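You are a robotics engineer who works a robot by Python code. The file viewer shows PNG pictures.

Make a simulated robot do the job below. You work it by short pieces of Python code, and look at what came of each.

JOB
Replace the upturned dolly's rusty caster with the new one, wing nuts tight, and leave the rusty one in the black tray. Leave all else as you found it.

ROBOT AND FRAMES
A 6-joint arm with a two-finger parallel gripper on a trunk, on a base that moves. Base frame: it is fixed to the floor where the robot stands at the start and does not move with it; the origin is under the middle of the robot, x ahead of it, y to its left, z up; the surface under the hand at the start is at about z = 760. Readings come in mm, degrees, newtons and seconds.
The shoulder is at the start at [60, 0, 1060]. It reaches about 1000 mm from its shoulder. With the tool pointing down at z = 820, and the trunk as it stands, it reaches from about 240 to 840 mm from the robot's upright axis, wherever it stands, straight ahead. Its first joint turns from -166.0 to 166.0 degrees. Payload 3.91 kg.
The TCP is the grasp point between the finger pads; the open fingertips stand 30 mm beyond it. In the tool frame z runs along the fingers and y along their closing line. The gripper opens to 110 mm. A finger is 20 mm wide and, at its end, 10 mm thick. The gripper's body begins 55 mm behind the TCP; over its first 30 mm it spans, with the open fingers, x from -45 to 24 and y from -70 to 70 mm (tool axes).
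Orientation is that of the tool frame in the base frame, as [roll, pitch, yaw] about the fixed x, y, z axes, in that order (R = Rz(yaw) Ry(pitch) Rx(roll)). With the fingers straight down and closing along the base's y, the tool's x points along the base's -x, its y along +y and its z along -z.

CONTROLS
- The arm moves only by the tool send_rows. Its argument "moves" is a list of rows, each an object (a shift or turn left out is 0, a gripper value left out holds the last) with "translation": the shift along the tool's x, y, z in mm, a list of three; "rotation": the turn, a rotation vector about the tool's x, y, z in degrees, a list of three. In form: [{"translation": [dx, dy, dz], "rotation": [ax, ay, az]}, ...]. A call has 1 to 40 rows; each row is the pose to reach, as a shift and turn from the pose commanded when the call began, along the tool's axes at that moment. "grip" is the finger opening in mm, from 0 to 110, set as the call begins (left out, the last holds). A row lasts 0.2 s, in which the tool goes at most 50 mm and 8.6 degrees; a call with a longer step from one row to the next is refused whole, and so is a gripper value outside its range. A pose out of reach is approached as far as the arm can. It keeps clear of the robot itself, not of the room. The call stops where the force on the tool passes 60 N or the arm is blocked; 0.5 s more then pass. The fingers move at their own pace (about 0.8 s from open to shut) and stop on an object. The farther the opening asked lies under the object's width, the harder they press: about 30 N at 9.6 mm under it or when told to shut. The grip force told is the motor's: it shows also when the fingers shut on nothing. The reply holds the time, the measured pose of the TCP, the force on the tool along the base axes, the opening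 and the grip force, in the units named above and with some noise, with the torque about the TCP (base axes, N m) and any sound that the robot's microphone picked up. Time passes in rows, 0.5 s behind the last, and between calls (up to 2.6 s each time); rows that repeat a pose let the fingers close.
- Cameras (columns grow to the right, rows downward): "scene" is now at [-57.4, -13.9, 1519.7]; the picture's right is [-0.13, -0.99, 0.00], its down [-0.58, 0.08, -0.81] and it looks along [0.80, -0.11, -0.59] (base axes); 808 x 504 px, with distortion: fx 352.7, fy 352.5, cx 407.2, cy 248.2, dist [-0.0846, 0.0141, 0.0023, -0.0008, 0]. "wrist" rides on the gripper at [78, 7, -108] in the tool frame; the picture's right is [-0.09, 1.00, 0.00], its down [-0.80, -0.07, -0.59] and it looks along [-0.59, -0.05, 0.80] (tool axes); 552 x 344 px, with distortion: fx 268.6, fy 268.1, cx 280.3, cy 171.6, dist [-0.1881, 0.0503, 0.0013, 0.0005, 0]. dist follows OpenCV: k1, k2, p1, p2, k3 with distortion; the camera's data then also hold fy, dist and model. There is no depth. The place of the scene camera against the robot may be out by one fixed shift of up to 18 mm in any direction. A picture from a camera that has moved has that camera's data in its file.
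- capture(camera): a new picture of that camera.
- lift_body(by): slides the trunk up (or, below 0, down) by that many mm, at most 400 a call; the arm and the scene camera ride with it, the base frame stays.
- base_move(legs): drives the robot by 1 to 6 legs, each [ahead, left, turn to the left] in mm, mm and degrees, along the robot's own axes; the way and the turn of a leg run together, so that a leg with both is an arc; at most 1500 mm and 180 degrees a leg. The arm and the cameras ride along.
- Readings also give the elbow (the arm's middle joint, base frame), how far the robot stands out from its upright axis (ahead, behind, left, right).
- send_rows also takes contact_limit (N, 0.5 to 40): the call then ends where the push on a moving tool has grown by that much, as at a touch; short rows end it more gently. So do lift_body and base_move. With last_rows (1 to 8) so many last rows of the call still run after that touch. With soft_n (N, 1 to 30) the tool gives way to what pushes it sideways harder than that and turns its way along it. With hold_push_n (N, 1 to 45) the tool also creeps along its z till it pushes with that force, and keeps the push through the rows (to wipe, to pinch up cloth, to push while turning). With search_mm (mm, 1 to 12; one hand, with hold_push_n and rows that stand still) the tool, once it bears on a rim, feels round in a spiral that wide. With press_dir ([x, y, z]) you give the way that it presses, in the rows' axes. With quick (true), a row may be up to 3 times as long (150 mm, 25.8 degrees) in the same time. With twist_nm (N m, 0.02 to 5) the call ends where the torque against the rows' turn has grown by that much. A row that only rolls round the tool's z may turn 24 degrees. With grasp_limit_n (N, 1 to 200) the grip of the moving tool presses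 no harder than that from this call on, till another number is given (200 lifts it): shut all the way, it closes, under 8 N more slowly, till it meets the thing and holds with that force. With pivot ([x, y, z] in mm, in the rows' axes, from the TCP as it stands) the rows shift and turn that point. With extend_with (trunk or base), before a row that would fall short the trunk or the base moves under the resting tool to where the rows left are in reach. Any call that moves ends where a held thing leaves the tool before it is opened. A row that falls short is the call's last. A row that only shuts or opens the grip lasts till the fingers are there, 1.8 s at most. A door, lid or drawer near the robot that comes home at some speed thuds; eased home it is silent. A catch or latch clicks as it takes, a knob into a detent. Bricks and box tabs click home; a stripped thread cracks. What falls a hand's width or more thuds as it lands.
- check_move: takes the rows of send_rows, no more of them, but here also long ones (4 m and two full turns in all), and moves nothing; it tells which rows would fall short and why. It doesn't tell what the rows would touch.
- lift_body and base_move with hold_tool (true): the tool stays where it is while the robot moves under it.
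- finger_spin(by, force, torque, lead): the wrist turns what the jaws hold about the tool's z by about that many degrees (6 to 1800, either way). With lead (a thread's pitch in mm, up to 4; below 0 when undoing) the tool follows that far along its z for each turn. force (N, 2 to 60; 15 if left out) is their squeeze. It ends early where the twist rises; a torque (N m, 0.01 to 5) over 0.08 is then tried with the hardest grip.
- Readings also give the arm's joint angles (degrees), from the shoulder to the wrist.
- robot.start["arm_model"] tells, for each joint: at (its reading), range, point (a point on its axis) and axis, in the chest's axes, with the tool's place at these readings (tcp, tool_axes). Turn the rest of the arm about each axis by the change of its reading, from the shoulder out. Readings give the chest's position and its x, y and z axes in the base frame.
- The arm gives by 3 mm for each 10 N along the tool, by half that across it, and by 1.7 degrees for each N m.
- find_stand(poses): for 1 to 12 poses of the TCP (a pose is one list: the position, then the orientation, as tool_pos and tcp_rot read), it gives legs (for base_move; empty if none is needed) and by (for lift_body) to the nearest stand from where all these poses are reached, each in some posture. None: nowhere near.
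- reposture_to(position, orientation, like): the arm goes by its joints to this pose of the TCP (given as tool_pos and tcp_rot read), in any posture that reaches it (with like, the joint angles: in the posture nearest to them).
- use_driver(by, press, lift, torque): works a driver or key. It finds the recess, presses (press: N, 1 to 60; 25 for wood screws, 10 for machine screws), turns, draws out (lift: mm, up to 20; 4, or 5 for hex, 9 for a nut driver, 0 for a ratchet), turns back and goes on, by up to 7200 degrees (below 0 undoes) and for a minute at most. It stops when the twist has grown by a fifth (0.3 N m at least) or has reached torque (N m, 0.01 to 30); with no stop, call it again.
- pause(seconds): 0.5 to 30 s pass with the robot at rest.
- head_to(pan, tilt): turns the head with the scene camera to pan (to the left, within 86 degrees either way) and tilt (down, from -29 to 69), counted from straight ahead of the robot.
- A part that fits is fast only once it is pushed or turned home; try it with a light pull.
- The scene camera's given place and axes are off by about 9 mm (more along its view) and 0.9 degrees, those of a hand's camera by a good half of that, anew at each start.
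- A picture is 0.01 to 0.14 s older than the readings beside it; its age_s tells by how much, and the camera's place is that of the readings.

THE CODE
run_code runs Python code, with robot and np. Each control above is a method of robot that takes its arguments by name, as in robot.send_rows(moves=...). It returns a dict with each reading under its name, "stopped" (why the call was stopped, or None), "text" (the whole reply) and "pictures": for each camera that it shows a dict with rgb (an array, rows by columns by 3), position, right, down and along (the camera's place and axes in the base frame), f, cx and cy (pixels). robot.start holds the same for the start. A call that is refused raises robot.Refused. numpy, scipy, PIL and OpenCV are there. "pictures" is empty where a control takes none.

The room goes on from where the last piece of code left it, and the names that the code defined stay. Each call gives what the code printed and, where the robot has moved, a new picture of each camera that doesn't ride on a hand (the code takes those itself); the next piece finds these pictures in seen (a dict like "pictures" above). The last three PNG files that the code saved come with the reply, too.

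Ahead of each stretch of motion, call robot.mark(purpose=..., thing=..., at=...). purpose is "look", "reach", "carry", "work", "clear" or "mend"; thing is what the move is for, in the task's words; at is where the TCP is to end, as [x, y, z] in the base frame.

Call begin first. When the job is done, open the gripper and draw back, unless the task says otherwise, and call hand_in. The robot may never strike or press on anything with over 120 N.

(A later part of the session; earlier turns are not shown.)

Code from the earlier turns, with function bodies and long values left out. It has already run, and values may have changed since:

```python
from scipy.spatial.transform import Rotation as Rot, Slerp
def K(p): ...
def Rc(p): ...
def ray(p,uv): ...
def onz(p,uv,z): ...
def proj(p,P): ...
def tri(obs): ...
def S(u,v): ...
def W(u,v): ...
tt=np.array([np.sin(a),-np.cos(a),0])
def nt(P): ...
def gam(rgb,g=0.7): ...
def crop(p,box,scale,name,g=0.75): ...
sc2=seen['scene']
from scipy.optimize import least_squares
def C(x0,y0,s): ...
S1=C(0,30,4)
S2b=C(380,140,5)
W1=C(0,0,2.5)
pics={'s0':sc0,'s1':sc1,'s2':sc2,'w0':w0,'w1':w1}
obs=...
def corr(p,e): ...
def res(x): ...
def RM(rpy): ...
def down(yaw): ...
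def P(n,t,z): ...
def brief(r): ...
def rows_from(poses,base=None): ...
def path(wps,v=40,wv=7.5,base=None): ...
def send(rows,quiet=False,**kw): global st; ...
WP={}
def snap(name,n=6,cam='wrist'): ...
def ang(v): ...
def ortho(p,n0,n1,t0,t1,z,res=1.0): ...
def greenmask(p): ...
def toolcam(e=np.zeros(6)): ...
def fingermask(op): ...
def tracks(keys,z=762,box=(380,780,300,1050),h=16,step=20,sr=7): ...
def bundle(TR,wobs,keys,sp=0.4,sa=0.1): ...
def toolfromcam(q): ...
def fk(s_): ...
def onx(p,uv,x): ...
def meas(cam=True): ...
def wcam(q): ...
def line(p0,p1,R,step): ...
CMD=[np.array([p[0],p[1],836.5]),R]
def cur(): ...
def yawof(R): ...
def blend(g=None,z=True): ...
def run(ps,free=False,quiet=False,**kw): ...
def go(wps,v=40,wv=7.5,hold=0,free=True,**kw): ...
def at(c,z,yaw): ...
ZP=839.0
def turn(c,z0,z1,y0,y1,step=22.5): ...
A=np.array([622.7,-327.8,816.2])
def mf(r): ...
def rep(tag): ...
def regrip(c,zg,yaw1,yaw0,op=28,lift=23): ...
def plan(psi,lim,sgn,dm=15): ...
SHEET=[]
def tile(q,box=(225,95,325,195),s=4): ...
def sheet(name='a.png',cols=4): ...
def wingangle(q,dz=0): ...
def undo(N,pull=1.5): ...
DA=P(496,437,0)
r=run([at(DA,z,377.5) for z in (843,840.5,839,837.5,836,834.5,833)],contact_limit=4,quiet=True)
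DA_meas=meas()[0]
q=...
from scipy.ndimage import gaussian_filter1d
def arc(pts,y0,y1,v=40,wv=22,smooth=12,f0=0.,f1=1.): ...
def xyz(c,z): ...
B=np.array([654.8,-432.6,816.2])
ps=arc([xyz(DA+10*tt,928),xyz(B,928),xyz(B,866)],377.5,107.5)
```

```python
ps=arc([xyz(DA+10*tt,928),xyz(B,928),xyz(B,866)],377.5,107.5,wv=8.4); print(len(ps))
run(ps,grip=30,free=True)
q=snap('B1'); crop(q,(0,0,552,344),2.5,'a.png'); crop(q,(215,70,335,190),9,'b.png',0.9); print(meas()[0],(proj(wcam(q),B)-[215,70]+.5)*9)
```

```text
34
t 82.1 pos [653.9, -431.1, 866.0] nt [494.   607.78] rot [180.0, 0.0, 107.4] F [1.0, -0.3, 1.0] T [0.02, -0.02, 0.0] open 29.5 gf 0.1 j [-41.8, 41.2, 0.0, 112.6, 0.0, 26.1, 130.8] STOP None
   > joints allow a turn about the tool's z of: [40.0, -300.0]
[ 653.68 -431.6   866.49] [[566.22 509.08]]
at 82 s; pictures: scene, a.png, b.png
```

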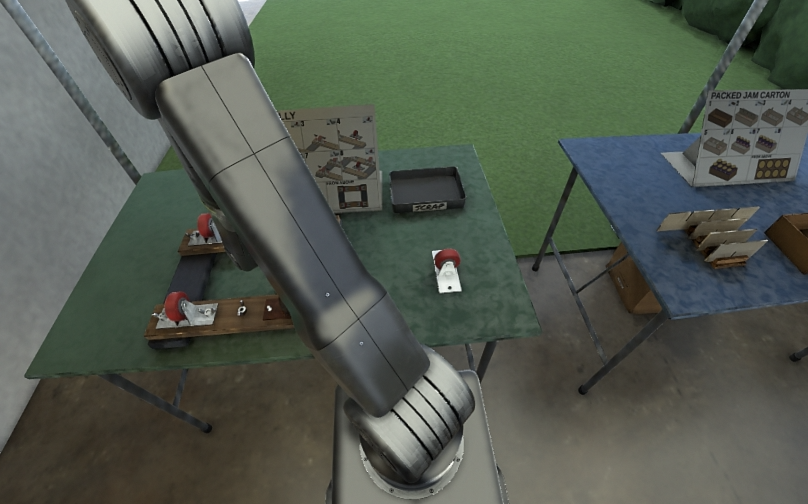

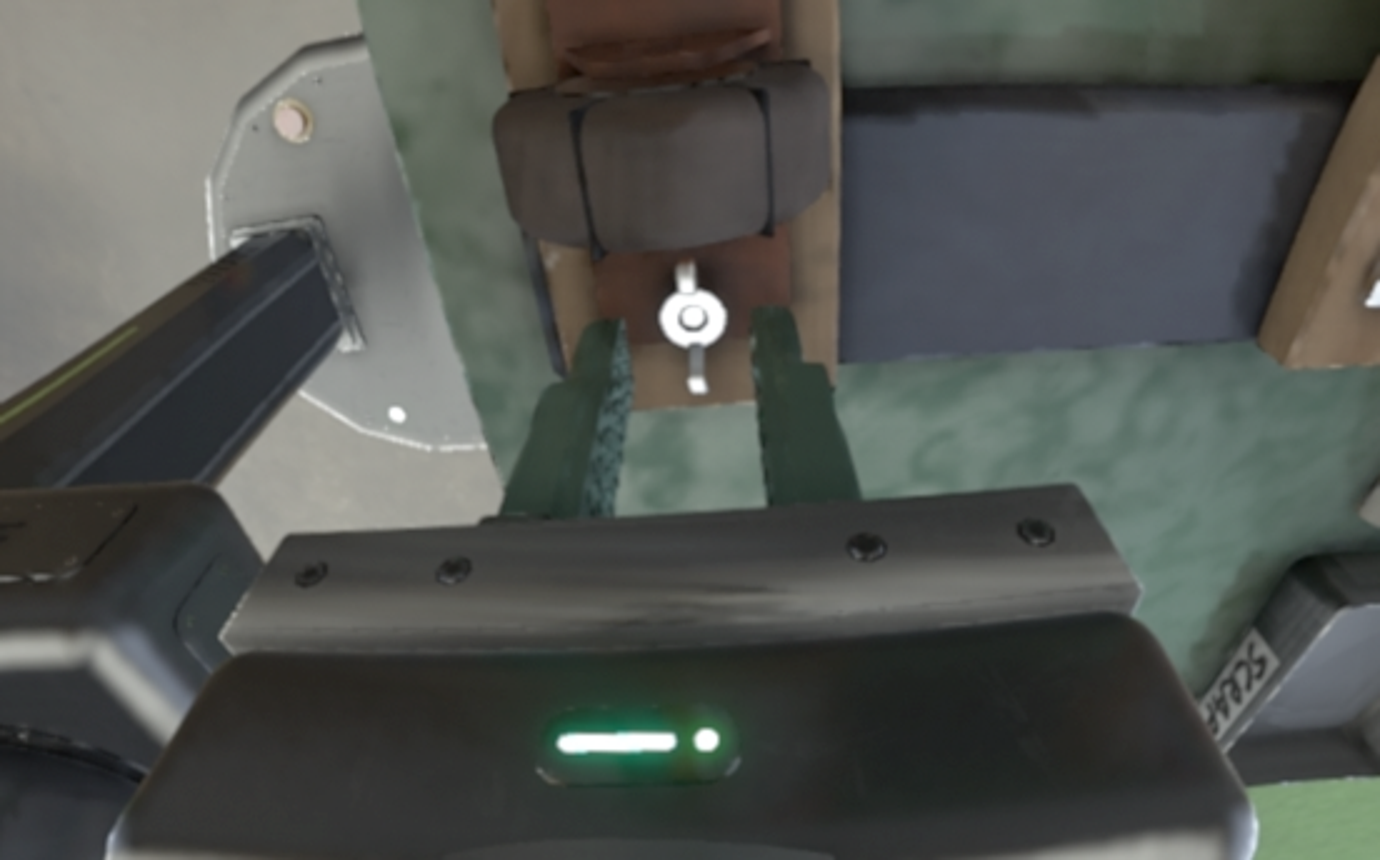

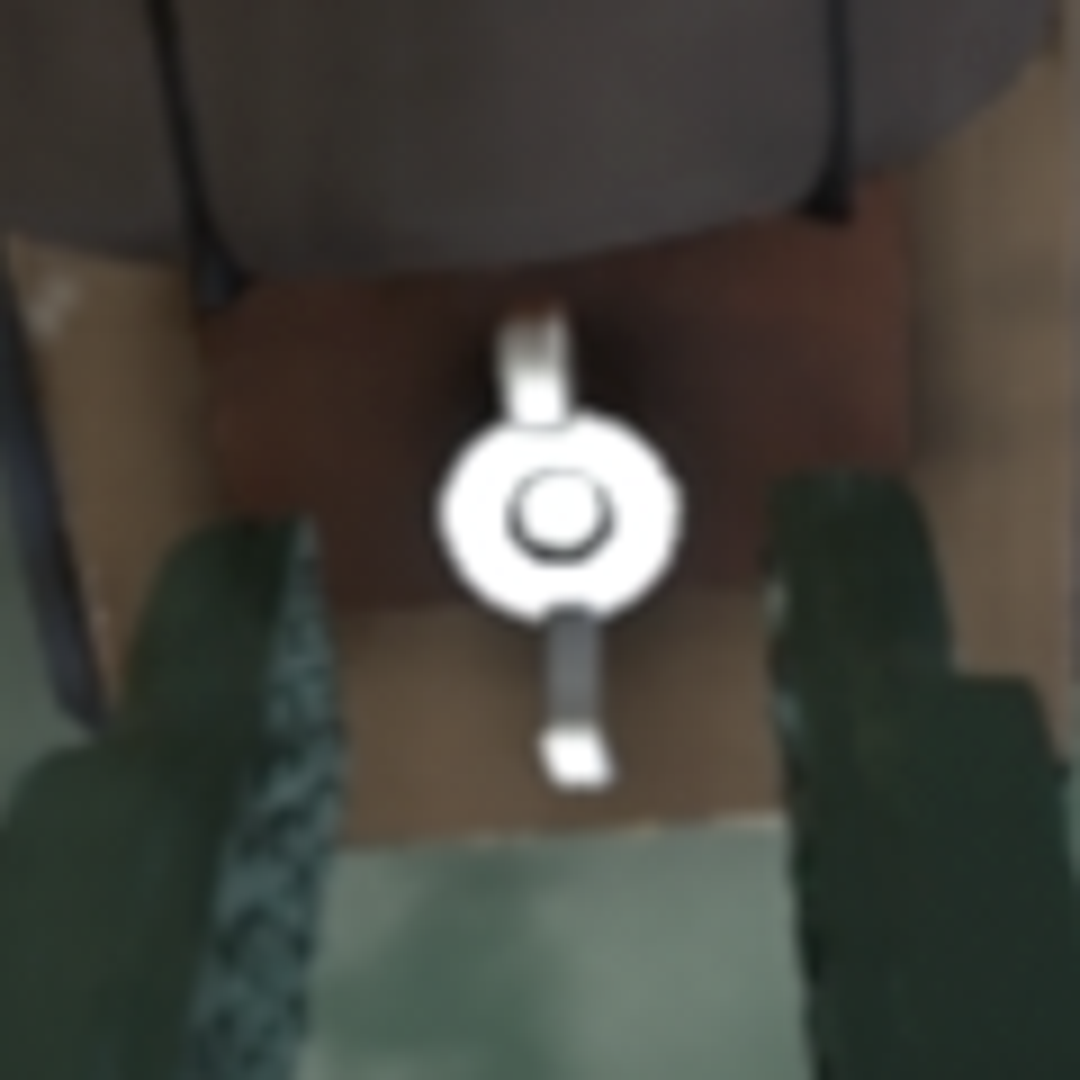

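```python
B=np.array([654.5,-432.7,816.2])
r=run([at(B,860,101),at(B,851,94),at(B,844,89),at(B,ZP+1.8,88)],grip=26.5,free=True,quiet=True); rep('down'); SHEET.append(tile(snap('x',3))); print(wingangle(WP['x']))
if np.linalg.norm(r['ft_force'])<4:
    robot.mark(purpose='work',thing='outer wing nut of the rusty caster (undo)',at=[B[0],B[1],ZP+9])
    zg=CMD[0][2]
    r=run([cur()]*4+[at(B,zg,88+a_) for a_ in (4,11,22,38)]+turn(B,zg,zg+2.5,126,407,23.5)+[at(B,zg+2.5,407)]*2,grip=0,quiet=True); rep('turn')
    q=snap('x',3); SHEET.append(tile(q)); d2=wingangle(q); print(d2)
    NB={'c':B,'yaw':407.,'psi':407+d2,'turned':407+d2-107.5,'lo':69.5,'hi':407.}
sheet()
```

```text
down t 83.2 cmd [ 654.33 -432.73  840.6 ] meas [ 653.83 -432.82  840.  ] rot [-179.9, 0.0, 87.9] F [-0.7  0.3  0.1] T [-0.01, 0.03, 0.0] op 26.8 j7 149.5 None []
19.5
turn t 88.5 cmd [ 654.5 -432.7  843.1] meas [ 654.03 -432.73  841.18] rot [-179.9, -0.1, 46.9] F [ 0.63  1.11 -3.38] T [0.01, 0.01, -0.02] op 14.9 j7 -169.0 None []
-1.5
at 88 s; pictures: scene, a.png
```

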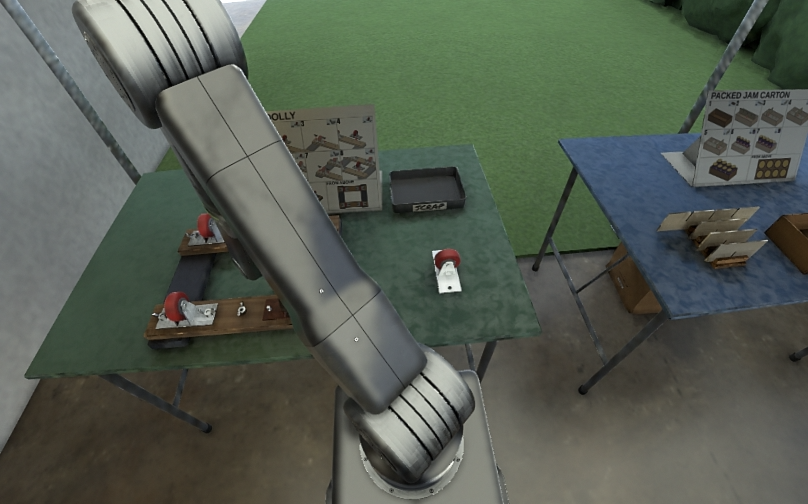

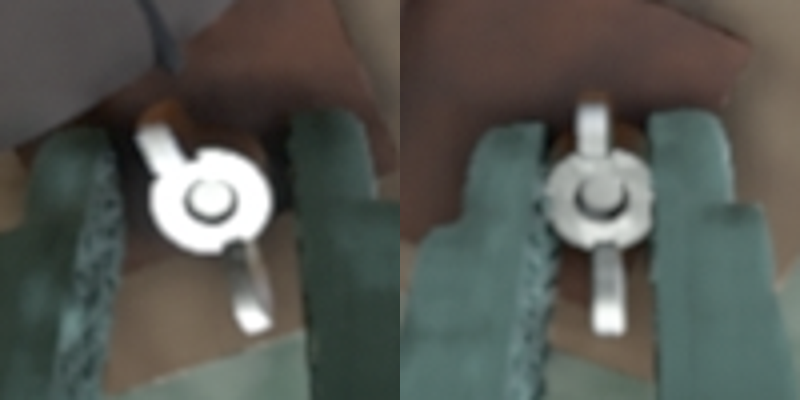

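```python
B[:2]=[654.3,-432.7]
for i in range(4):
    s_=undo(NB,1.9); print(s_)
    if s_=='odd' or (s_!='held' and NB['turned']>1000): break
sheet()
```

```text
open t 94.0 cmd [ 654.17 -432.84  841.81] meas [ 653.67 -433.41  841.88] rot [-179.9, -0.1, 69.6] F [-0.1  0.  -0.3] T [0.01, 0.01, 0.0] op 27.8 j7 168.1 None []
TURNED 633 d -24>-26 t 98.8 cmd [ 654.3  -432.7   844.84] meas [ 653.95 -432.71  843.81] rot [-179.9, 0.0, 46.9] F [ 1.7   1.11 -3.31] T [0.03, -0.02, 0.03] op 15.8 j7 -169.1 None []
held
open t 102.9 cmd [ 654.27 -432.83  843.03] meas [ 654.17 -433.35  843.49] rot [-179.8, 0.1, 179.7] F [0.5 0.5 0.1] T [0.0, -0.01, 0.01] op 28.0 j7 58.9 None []
TURNED 860 d 22>21 t 106.7 cmd [ 654.3  -432.7   845.69] meas [ 654.62 -433.43  843.56] rot [-179.9, -0.1, 47.2] F [-2.12  1.72 -3.62] T [0.05, 0.07, 0.01] op 15.8 j7 -169.4 None []
held
open t 112.2 cmd [ 654.11 -432.87  843.48] meas [ 653.33 -433.54  842.74] rot [-179.9, -0.2, 69.3] F [-0.4  0.6 -0.2] T [-0.04, -0.01, -0.01] op 28.0 j7 168.0 None []
TURNED 1198 d -2>-2 t 117.0 cmd [ 654.3  -432.7   846.51] meas [ 653.24 -433.1   845.14] rot [-179.9, 0.1, 47.0] F [-3.74  0.4  -2.34] T [-0.03, 0.16, -0.04] op 15.0 j7 -169.2 None []
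held
open t 122.6 cmd [ 654.37 -432.64  844.91] meas [ 654.63 -432.41  845.39] rot [179.6, 0.0, 69.3] F [-0.7 -0.5  0.5] T [0.0, 0.03, 0.02] op 27.7 j7 169.4 None []
TURNED 1535 d -24>-24 t 127.4 cmd [ 654.3  -432.7   847.94] meas [ 653.49 -432.59  848.13] rot [-179.7, 0.0, 46.9] F [-1.25  0.32 -0.41] T [-0.01, 0.1, 0.0] op 16.2 j7 -169.8 None []
free?
at 127 s; pictures: scene, a.png
```

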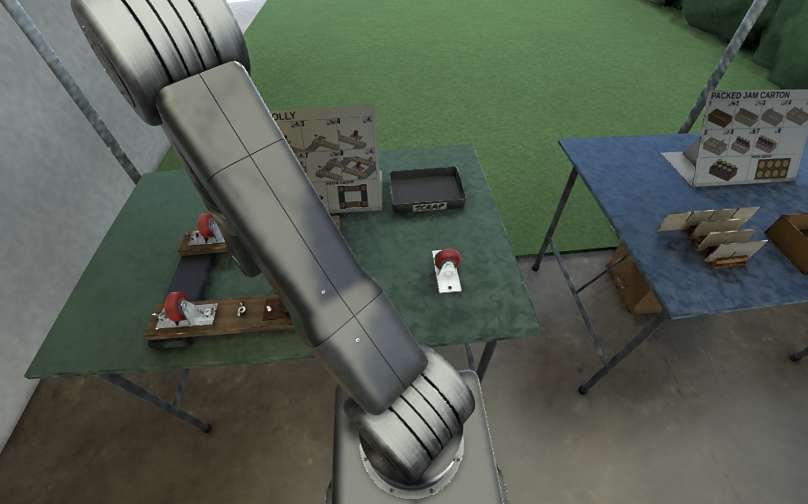

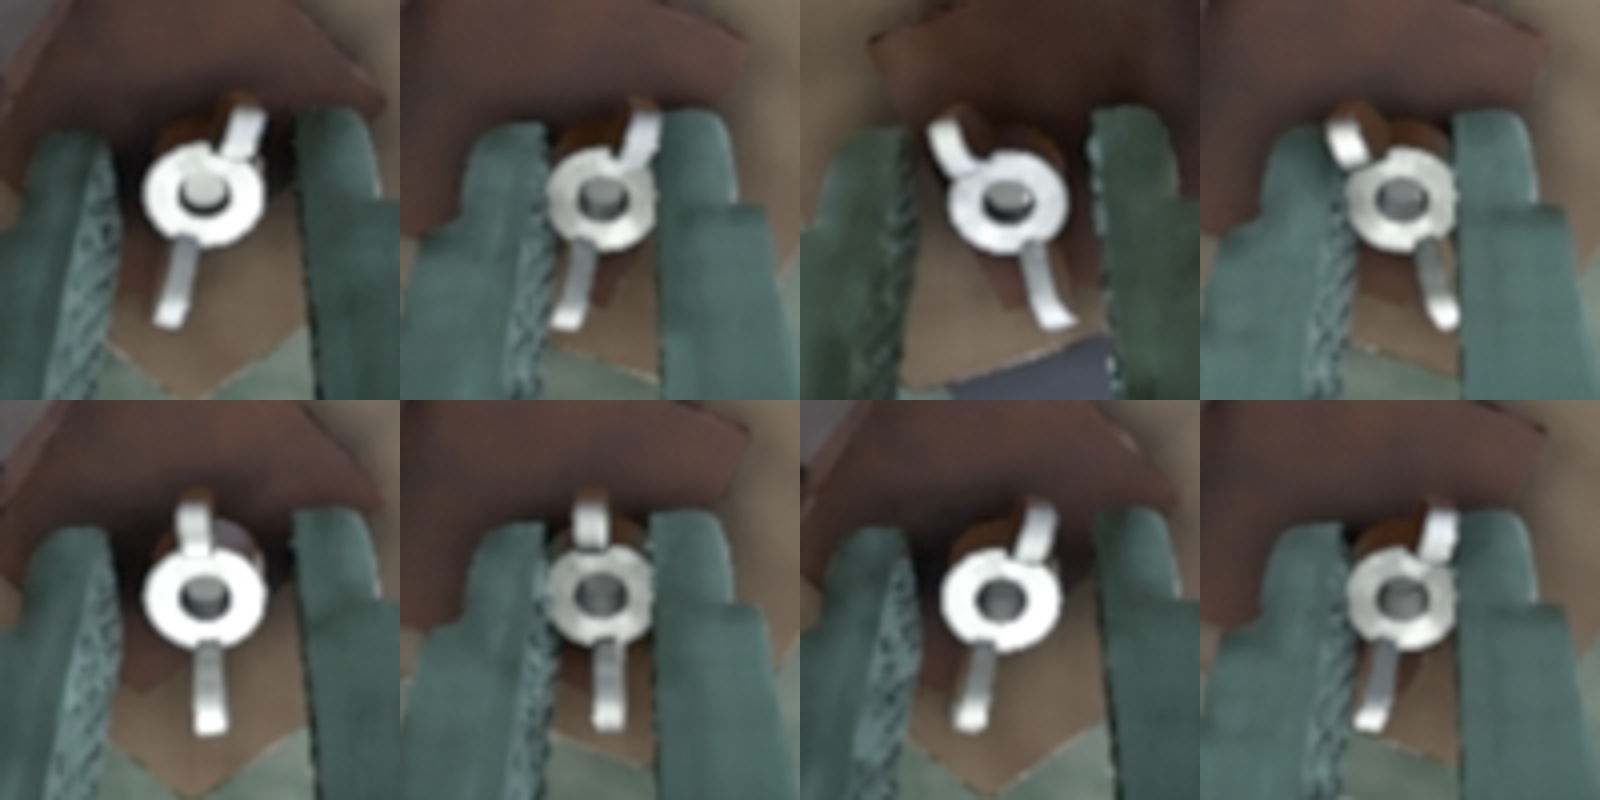

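```python
snap('B_free')
DB=P(505,722,0)
robot.mark(purpose='carry',thing='outer wing nut (set aside on the table)',at=[DB[0],DB[1],793])
r=run([at(B,z,407) for z in (851,855,859,863)],contact_limit=6,quiet=True); rep('lift')
if not r['stopped']:
    run(arc([xyz(B+15*tt,868),xyz(DB-8*tt,860),xyz(DB,805)],407,320,wv=8.4,v=25,smooth=10),free=True,quiet=True); rep('over')
    q=snap('B_over'); crop(q,(0,0,552,344),2.5,'a.png')
    r=run([at(DB,z,320) for z in np.arange(802,782,-1.8)],contact_limit=4,quiet=True); rep('set')
    DB_meas=meas()[0]; q=snap('B_set'); crop(q,(215,90,335,210),6,'b.png')
```

```text
lift t 128.6 cmd [ 654.3 -432.7  863. ] meas [ 655.56 -433.11  863.64] rot [-179.8, -0.1, 46.8] F [-0.4  0.  -0.3] T [0.0, 0.03, -0.01] op 16.2 j7 -169.7 None []
over t 131.4 cmd [ 698.63 -536.85  804.97] meas [ 698.21 -537.33  804.83] rot [-179.8, 0.0, -40.0] F [ 0.3  0.8 -0.1] T [0.01, 0.05, -0.02] op 16.2 j7 -98.8 None []
set t 133.6 cmd [ 699.27 -536.33  792.66] meas [ 699.27 -536.33  792.66] rot [180.0, -0.2, -39.8] F [-0.6 -0.1  0.5] T [0.02, 0.0, 0.0] op 16.2 j7 -98.8 stopped in row 8: the force on the tool changed by as much as was asked; the commanded pose now lies on the row's line, as far along as the tool got []
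at 134 s; pictures: scene, a.png, b.png
```

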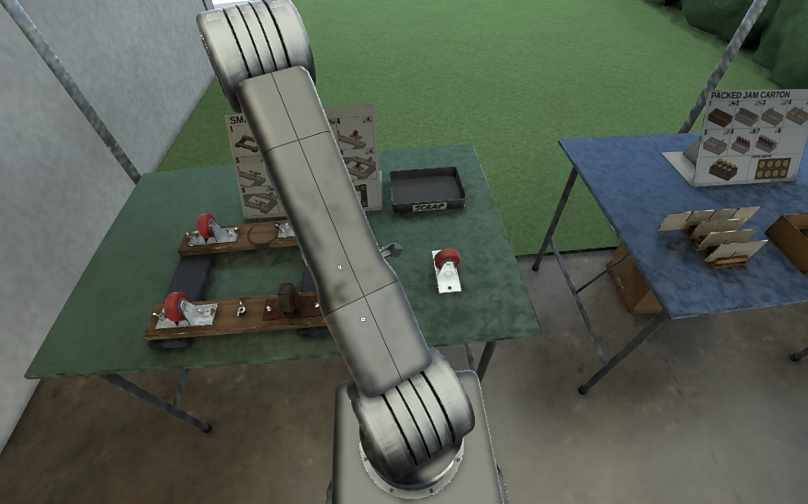

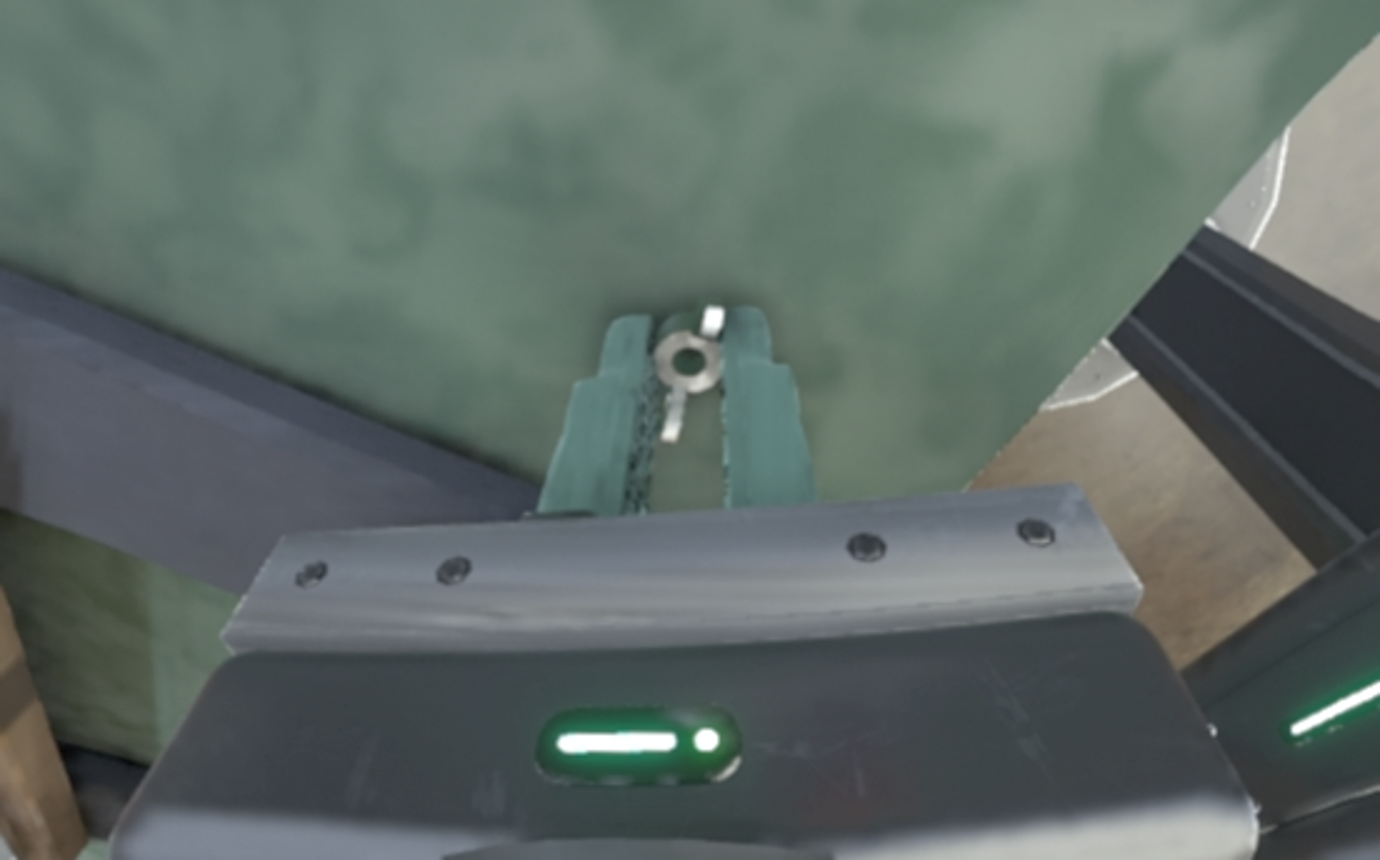

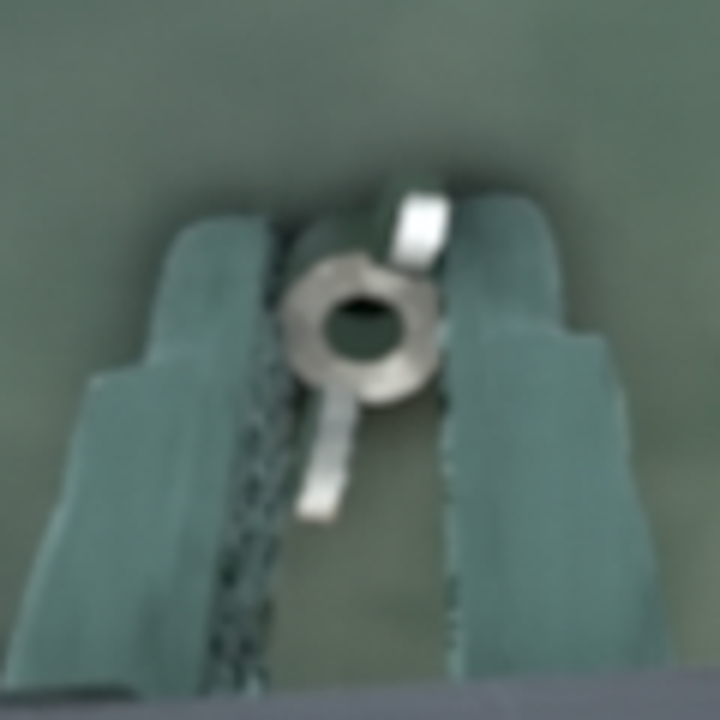

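```python
def onplane(p,uv,nrm,c):
    o,d=ray(p,uv); return o+d*(c-o@nrm)/(d@nrm)
qa=wcam(WP['A_over'])
for n_,uv,t_ in [('axle',(1138,392),538),('forktop',(1186,400),539),('forkbase',(1083,222),539),('forkbase',(1051,392),539),('wheeltop',(1290,387),546)]: print(n_,nt(onplane(qa,W1(*uv),tt,t_)))
CC=(A+B)/2; YC=ang(B-A)+270; print(CC,YC)
robot.mark(purpose='clear',thing='outer wing nut',at=[DB[0],DB[1],825])
p0,R0=cur()
run([(p0,R0)]*3+[at(p0,p0[2]+8,320),at(p0,824,320)],grip=60,free=True,quiet=True); rep('up')
q=snap('B_left'); crop(q,(215,70,335,190),6,'b.png')
robot.mark(purpose='reach',thing='rusty caster',at=[CC[0],CC[1],855])
run(arc([xyz(DB-20*tt,900),xyz(CC+60*tt,932),xyz(CC,922)],320,YC,wv=8.4,smooth=15),free=True)
q=snap('C1'); crop(q,(0,0,552,344),2.5,'a.png')
```

```text
axle [493.64 538.   845.52]
forktop [500.95 539.   859.73]
forkbase [518.59 539.   804.55]
forkbase [468.13 539.   806.59]
wheeltop [513.76 546.   875.38]
[ 638.5  -380.25  816.2 ] 196.7643644309639
up t 135.7 cmd [ 699.6  -536.65  823.36] meas [ 699.93 -536.97  822.72] rot [179.9, 0.0, -40.4] F [-0.8 -0.3 -0.2] T [-0.01, 0.02, 0.03] op 60.2 j7 -98.5 None []
t 139.4 pos [637.2, -380.5, 921.8] nt [493.29 554.5 ] rot [180.0, 0.3, -163.6] F [-0.3, -1.4, 0.3] T [0.0, 0.01, -0.01] open 60.2 gf 0.0 j [-47.9, 35.0, 0.0, 106.9, -0.2, 37.9, 47.8] STOP None
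   > joints allow a turn about the tool's z of: [120.0, -220.0]
at 139 s; pictures: scene, b.png, a.png
```

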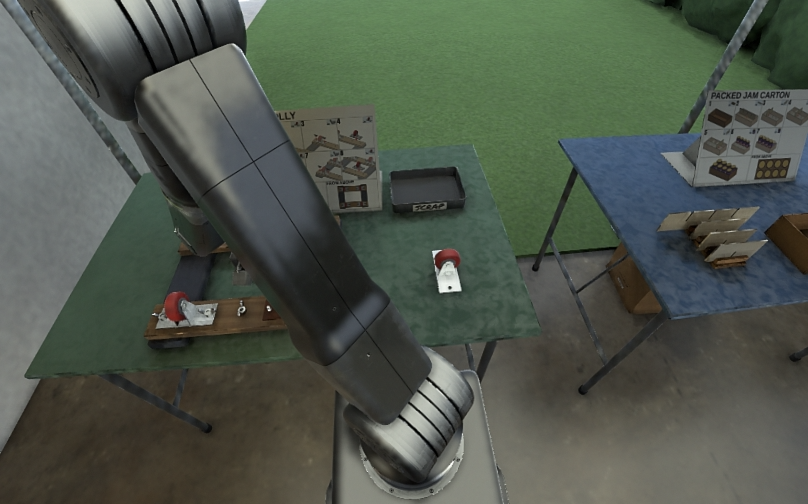

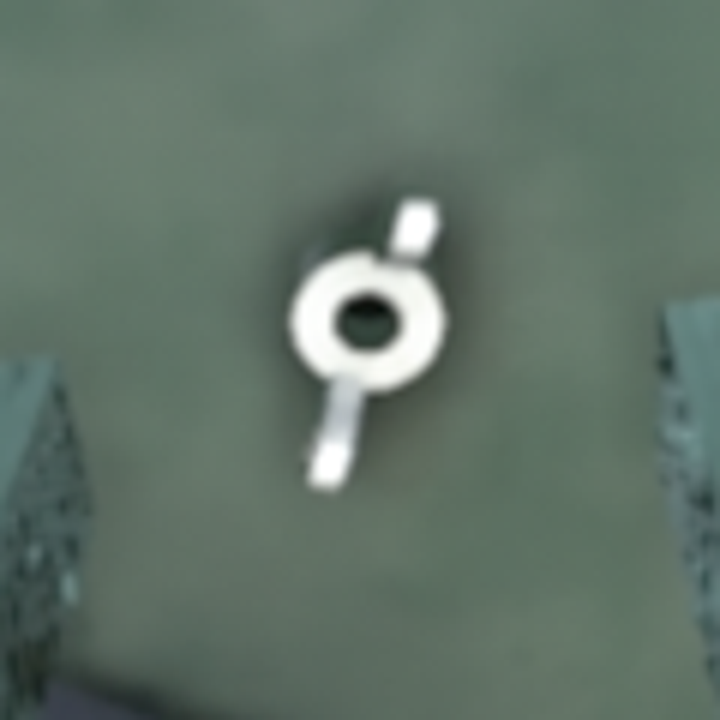

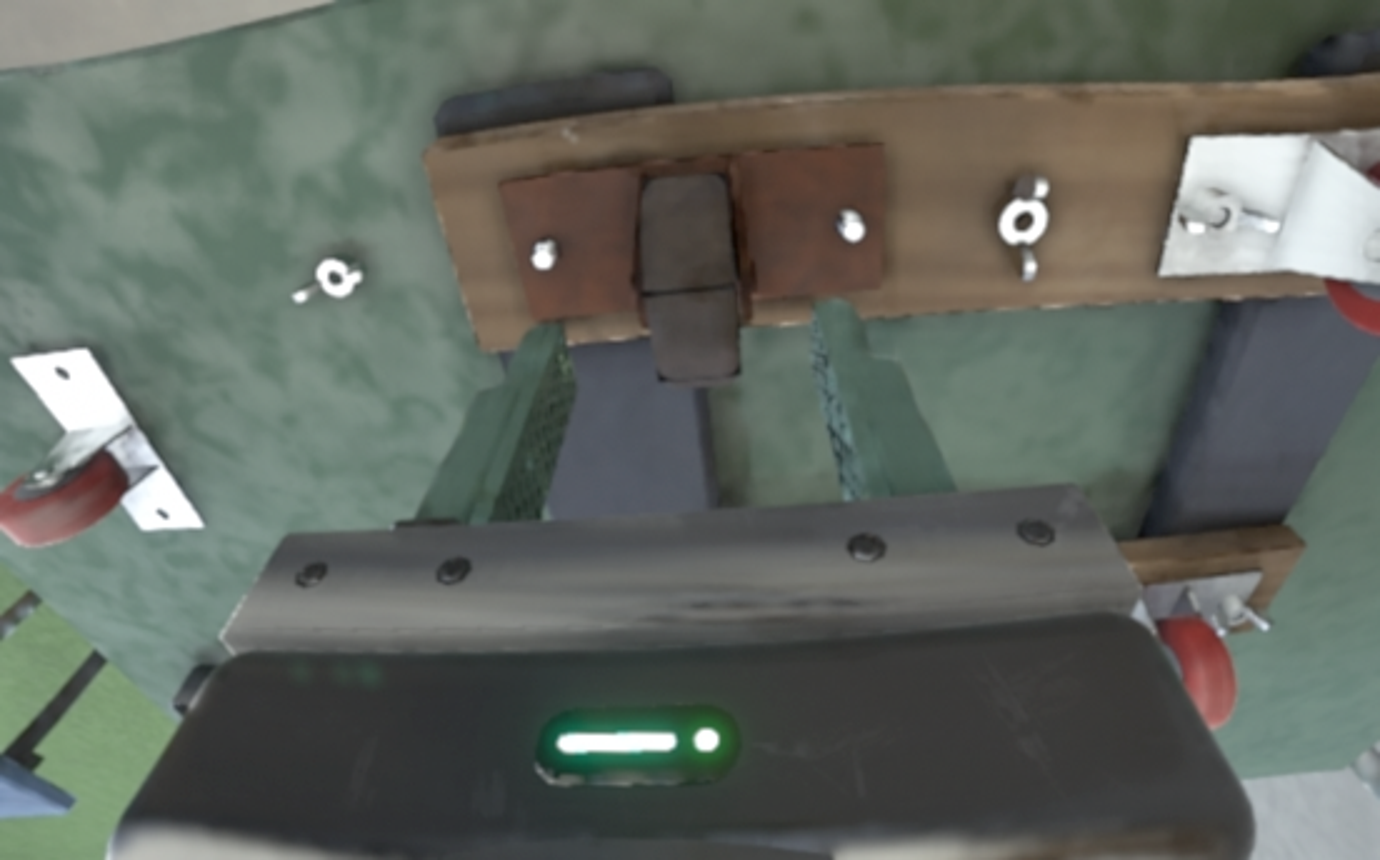

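```python
qc=wcam(WP['C1']); q1=wcam(WP['w1'])
crop(WP['C1'],(0,125,100,225),10,'a.png',1); crop(WP['w1'],(50,25,150,125),10,'b.png',1)
for n_,a_,b_ in [('h2',(63,373),(219,120)),('h1',(163,514),(283,278)),('nl',(88,348),(247,89)),('fl',(204,527),(323,290))]:
    x,e=tri([(qc,W1(*a_)),(q1,W1(*b_))]); print(n_,nt(x),e,nt(onz(qc,W1(*a_),760)),nt(onz(q1,W1(*b_),760)))
print('studs',onz(qc,W1(851,229),816.2),onz(qc,W1(543,258),816.2),'nuts',onz(qc,W1(1023,222),813.2),onz(qc,W1(335,278),768),DA_meas,DB_meas)
obs2={n:{k:uv for k,uv in o.items() if k[0]=='s'} for n,o in obs.items()}
obs2['sheet_top']={'s0':S(552,68),'s1':S1(140,44),'s2':(373.5,105)}
obs2['sheet_r']['s2']=(383,210)
obs2['tray_fl']={'s2':S2b(48,158)}
obs2={n:o for n,o in obs2.items() if len(o)>1}
known={'nutA':xyz(A,820),'nutB':xyz(B,820),'rp_nl':P(467.8,488.5,808.5),'rp_fl':P(522.8,489.2,808.5)}
zk={'n_h1':763.5,'n_h2':763.5,'n_nl':763.5,'n_nr':763.5,'n_fl':763.5,'tc':760.5,'tfar':760.5,'lp_nl':808.5,'lp_nr':808.5,'fl_nl':808.5,'fl_nr':808.5,'fr_nr':808.5}
n2=list(obs2)
def res2(x):
    Xs=x[9:].reshape(-1,3); Pp={}
    for k in ('s0','s1','s2'):
        Pp[k]=corr(pics[k],x[:6]); Pp[k]['position']=Pp[k]['position']+Rot.from_euler('z',16.3 if k=='s2' else 0,True).apply(x[6:9])
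    out=[x[:6]/[5,5,8,.6,.6,.6],x[6:9]/8]
    for i,n in enumerate(n2):
        for k,uv in obs2[n].items(): out.append((proj(Pp[k],Xs[i])[0]-uv)/0.7)
        if n in known: out.append((Xs[i]-known[n])/1.)
        if n in zk: out.append([(Xs[i][2]-zk[n])/1.])
    return np.concatenate(out)
s=least_squares(res2,np.r_[np.zeros(9),np.array([tri([(pics[k],uv) for k,uv in obs2[n].items()])[0] for n in n2]).ravel()])
print(s.x[:9],np.sqrt(np.mean(s.fun**2))); ES=s.x[:9]
def scam(p):
    q=corr(p,ES[:6]); q['position']=q['position']+Rot.from_euler('z',16.3,True).apply(ES[6:9]); return q
for n,x in zip(n2,s.x[9:].reshape(-1,3)): print(n,nt(x))
print([nt(onz(scam(sc2),S2b(*uv),800)) for uv in [(48,158),(378,135),(426,292),(68,323)]])
```

```text
h2 [537.46 927.77 759.15] [0.3, 0.3] [536.88 926.88 760.  ] [537.65 926.88 760.  ]
h1 [647.71 928.17 760.14] [0.36, 0.36] [647.64 928.71 760.  ] [648.   927.98 760.  ]
nl [524.5  900.   758.61] [0.36, 0.36] [524.17 897.87 760.  ] [524.19 899.3  760.  ]
fl [661.11 900.98 760.4 ] [0.63, 0.63] [661.12 902.08 760.  ] [661.67 900.76 760.  ]
studs [ 622.44 -328.59  816.2 ] [ 654.12 -431.75  816.2 ] nuts [ 605.81 -267.64  813.2 ] [ 700.63 -536.59  768.  ] [ 605.4  -266.91  838.3 ] [ 699.27 -536.33  792.66]
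[-4.67 -2.51 -1.86 -0.03 -1.26  0.85 10.81  5.13  2.07] 0.43908084363312194
nutA [495.22 500.4  820.12]
nutB [493.93 609.4  820.04]
rp_nl [467.88 488.3  808.4 ]
rp_fl [522.56 488.97 808.47]
lp_nl [472.15 238.91 808.67]
lp_fl [521.63 237.37 815.12]
lp_nr [470.52 373.83 808.51]
fl_nl [722.14 241.57 808.26]
fl_nr [720.74 376.23 808.45]
fr_nr [718.33 626.48 808.49]
n_h1 [642.47 929.37 763.5 ]
n_h2 [533.61 926.27 763.59]
n_nl [520.19 898.43 763.5 ]
n_nr [519.56 953.65 763.63]
n_fl [654.83 899.79 763.66]
tc [ 387.66 1113.3   760.32]
tfar [1142.34 1124.89  760.34]
tray_nr [ 812.29 1021.54  800.39]
tray_fr [ 962.46 1023.76  799.33]
tray_nl [815.75 811.28 796.52]
sheet_r [836.9  779.24 760.14]
sheet_top [ 982.86  782.05 1023.28]
[array([968.5 , 810.64, 800.  ]), array([ 963.52, 1023.45,  800.  ]), array([ 811.77, 1021.78,  800.  ]), array([812.73, 810.95, 800.  ])]
at 139 s; pictures: a.png, b.png
```

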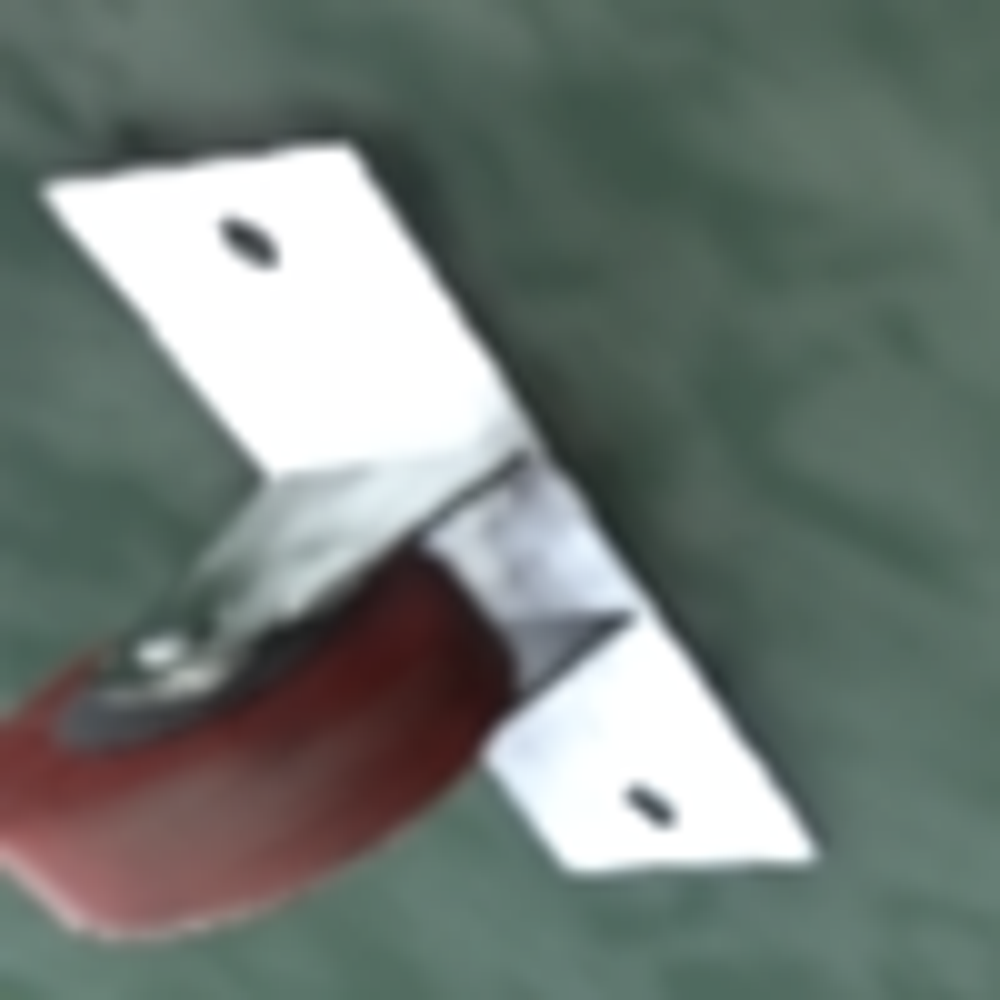

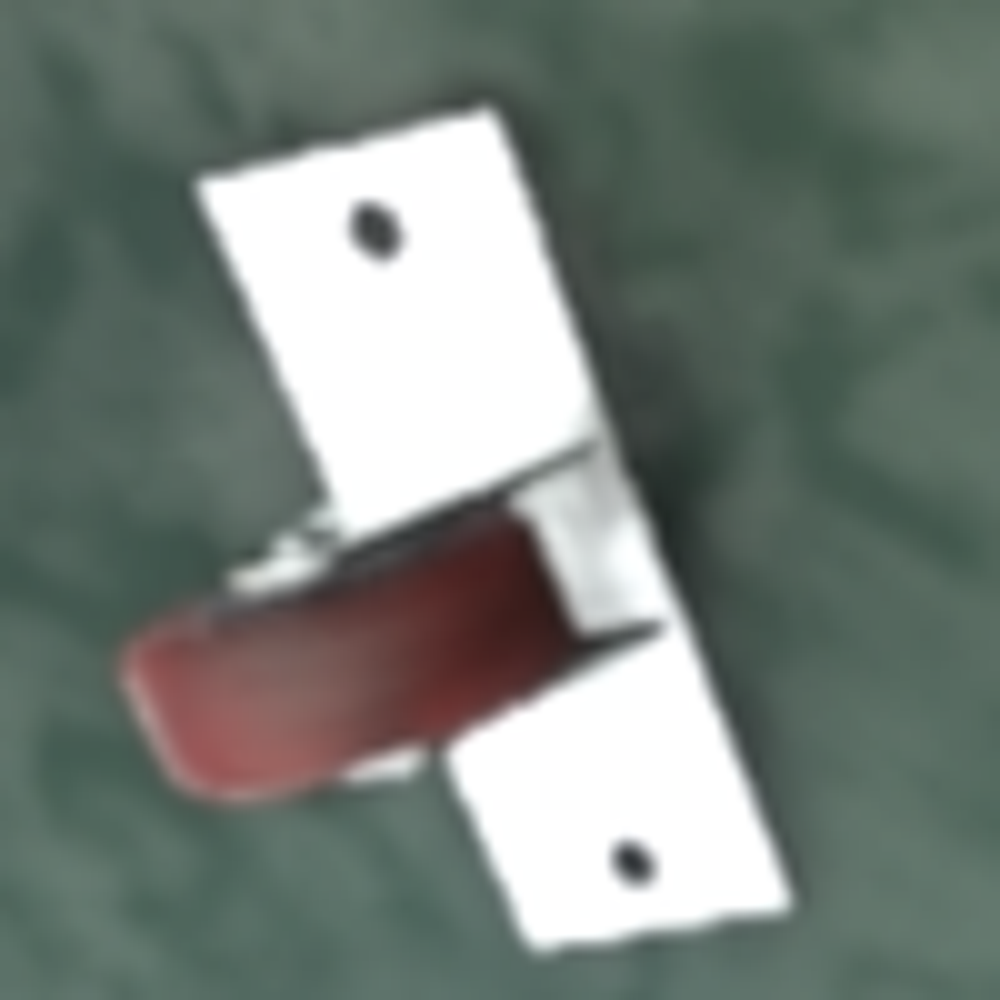

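```python
ZC=853
r=go([at(CC,ZC,YC)],v=25,grip=50,quiet=True); rep('down')
q=snap('C2'); crop(q,(0,0,552,344),2.5,'a.png')
if np.linalg.norm(r['ft_force'])<4:
    r=run([at(CC,ZC,YC)]*4,grip=0,quiet=True); rep('grip'); q=snap('C3'); C3=meas()
    TRAY=P(886,922,0)
    robot.mark(purpose='carry',thing='rusty caster (to the black tray)',at=[TRAY[0],TRAY[1],811])
    r=run([at(CC,ZC+z,YC) for z in (3,7,11,15,20)],contact_limit=14,quiet=True); rep('lift')
    q=snap('C4'); crop(q,(0,0,552,344),2.5,'b.png')
```

```text
down t 140.6 cmd [ 638.18 -380.11  853.17] meas [ 637.21 -379.68  853.67] rot [-179.9, 0.1, -163.5] F [ 0.8 -0.6 -0.6] T [-0.01, 0.0, 0.02] op 50.1 j7 47.9 None []
grip t 141.7 cmd [ 638.5  -380.25  853.  ] meas [ 637.65 -380.92  852.87] rot [180.0, 0.1, -163.5] F [0.15 0.03 0.21] T [-0.02, 0.01, -0.01] op 33.8 j7 47.8 None []
lift t 143.1 cmd [ 638.5  -380.25  873.  ] meas [ 639.18 -380.53  874.03] rot [-179.9, 0.1, -163.5] F [ 0.9  1.3 -1.9] T [-0.02, 0.04, 0.02] op 33.8 j7 47.5 None []
at 143 s; pictures: scene, a.png, b.png
```

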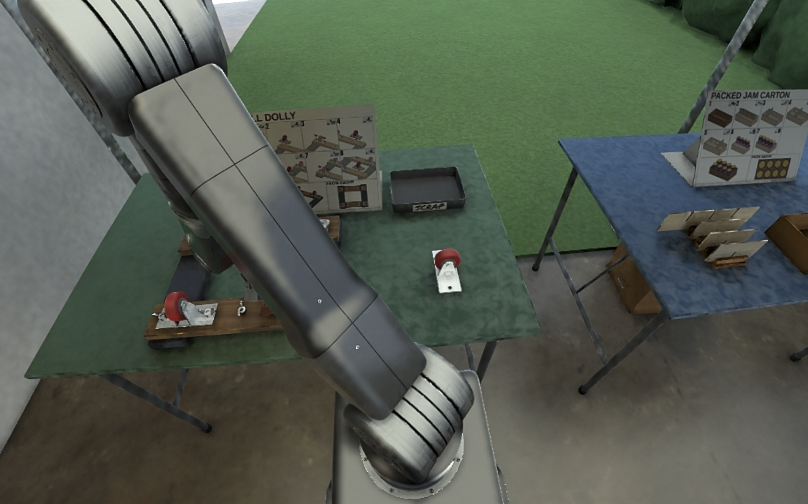

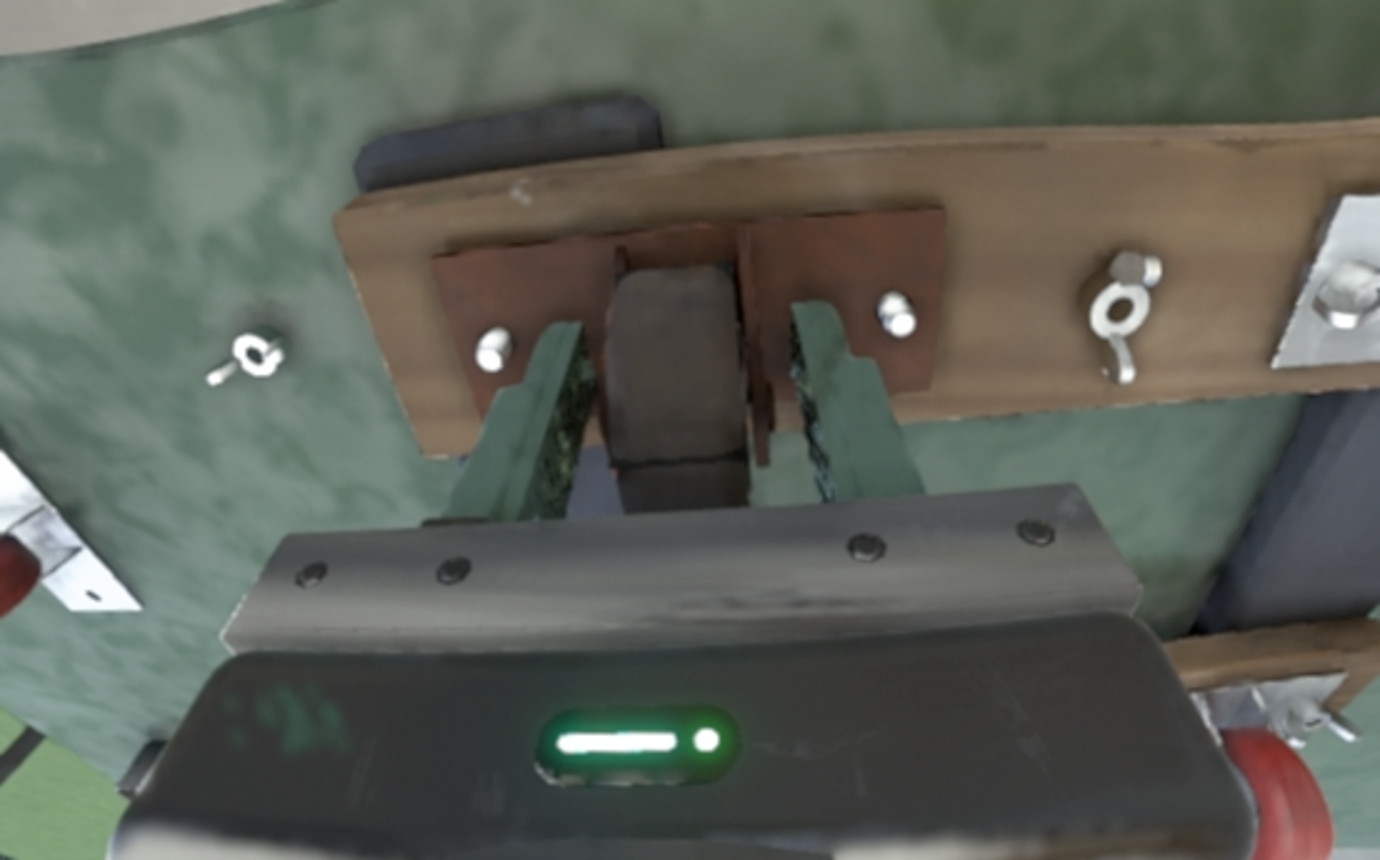

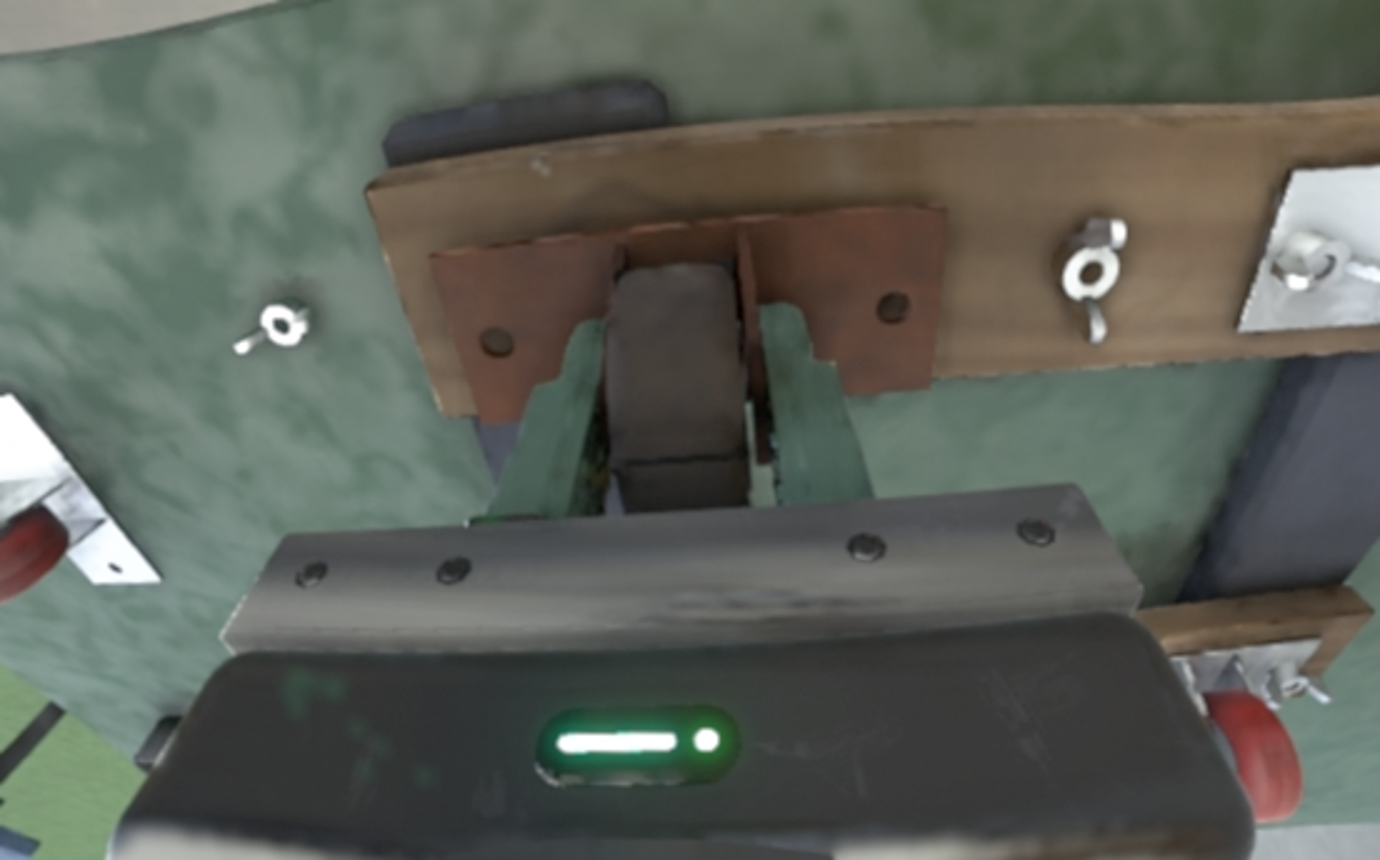

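```python
ps=arc([xyz(P(530,595,0),905),P(760,860,912),xyz(TRAY,895),xyz(TRAY,865)],YC,197.5,wv=8.4,v=42,smooth=20)
print(robot.check_move(moves=rows_from(ps+[at(TRAY,805,197.5)],cur()))['text'])
run(ps,free=True)
q=snap('T1'); crop(q,(0,0,552,344),2.5,'a.png')
```

```text
every row is in reach
t 147.1 pos [1122.1, -611.9, 864.2] nt [886.16 921.  ] rot [179.7, 0.0, -162.5] F [0.1, 0.5, -3.4] T [0.01, -0.02, 0.01] open 33.8 gf 29.7 j [3.8, 71.9, 0.0, 38.4, 0.2, 69.6, -5.2] STOP None
   > joints allow a turn about the tool's z of: [170.0, -160.0]
at 147 s; pictures: scene, a.png
```

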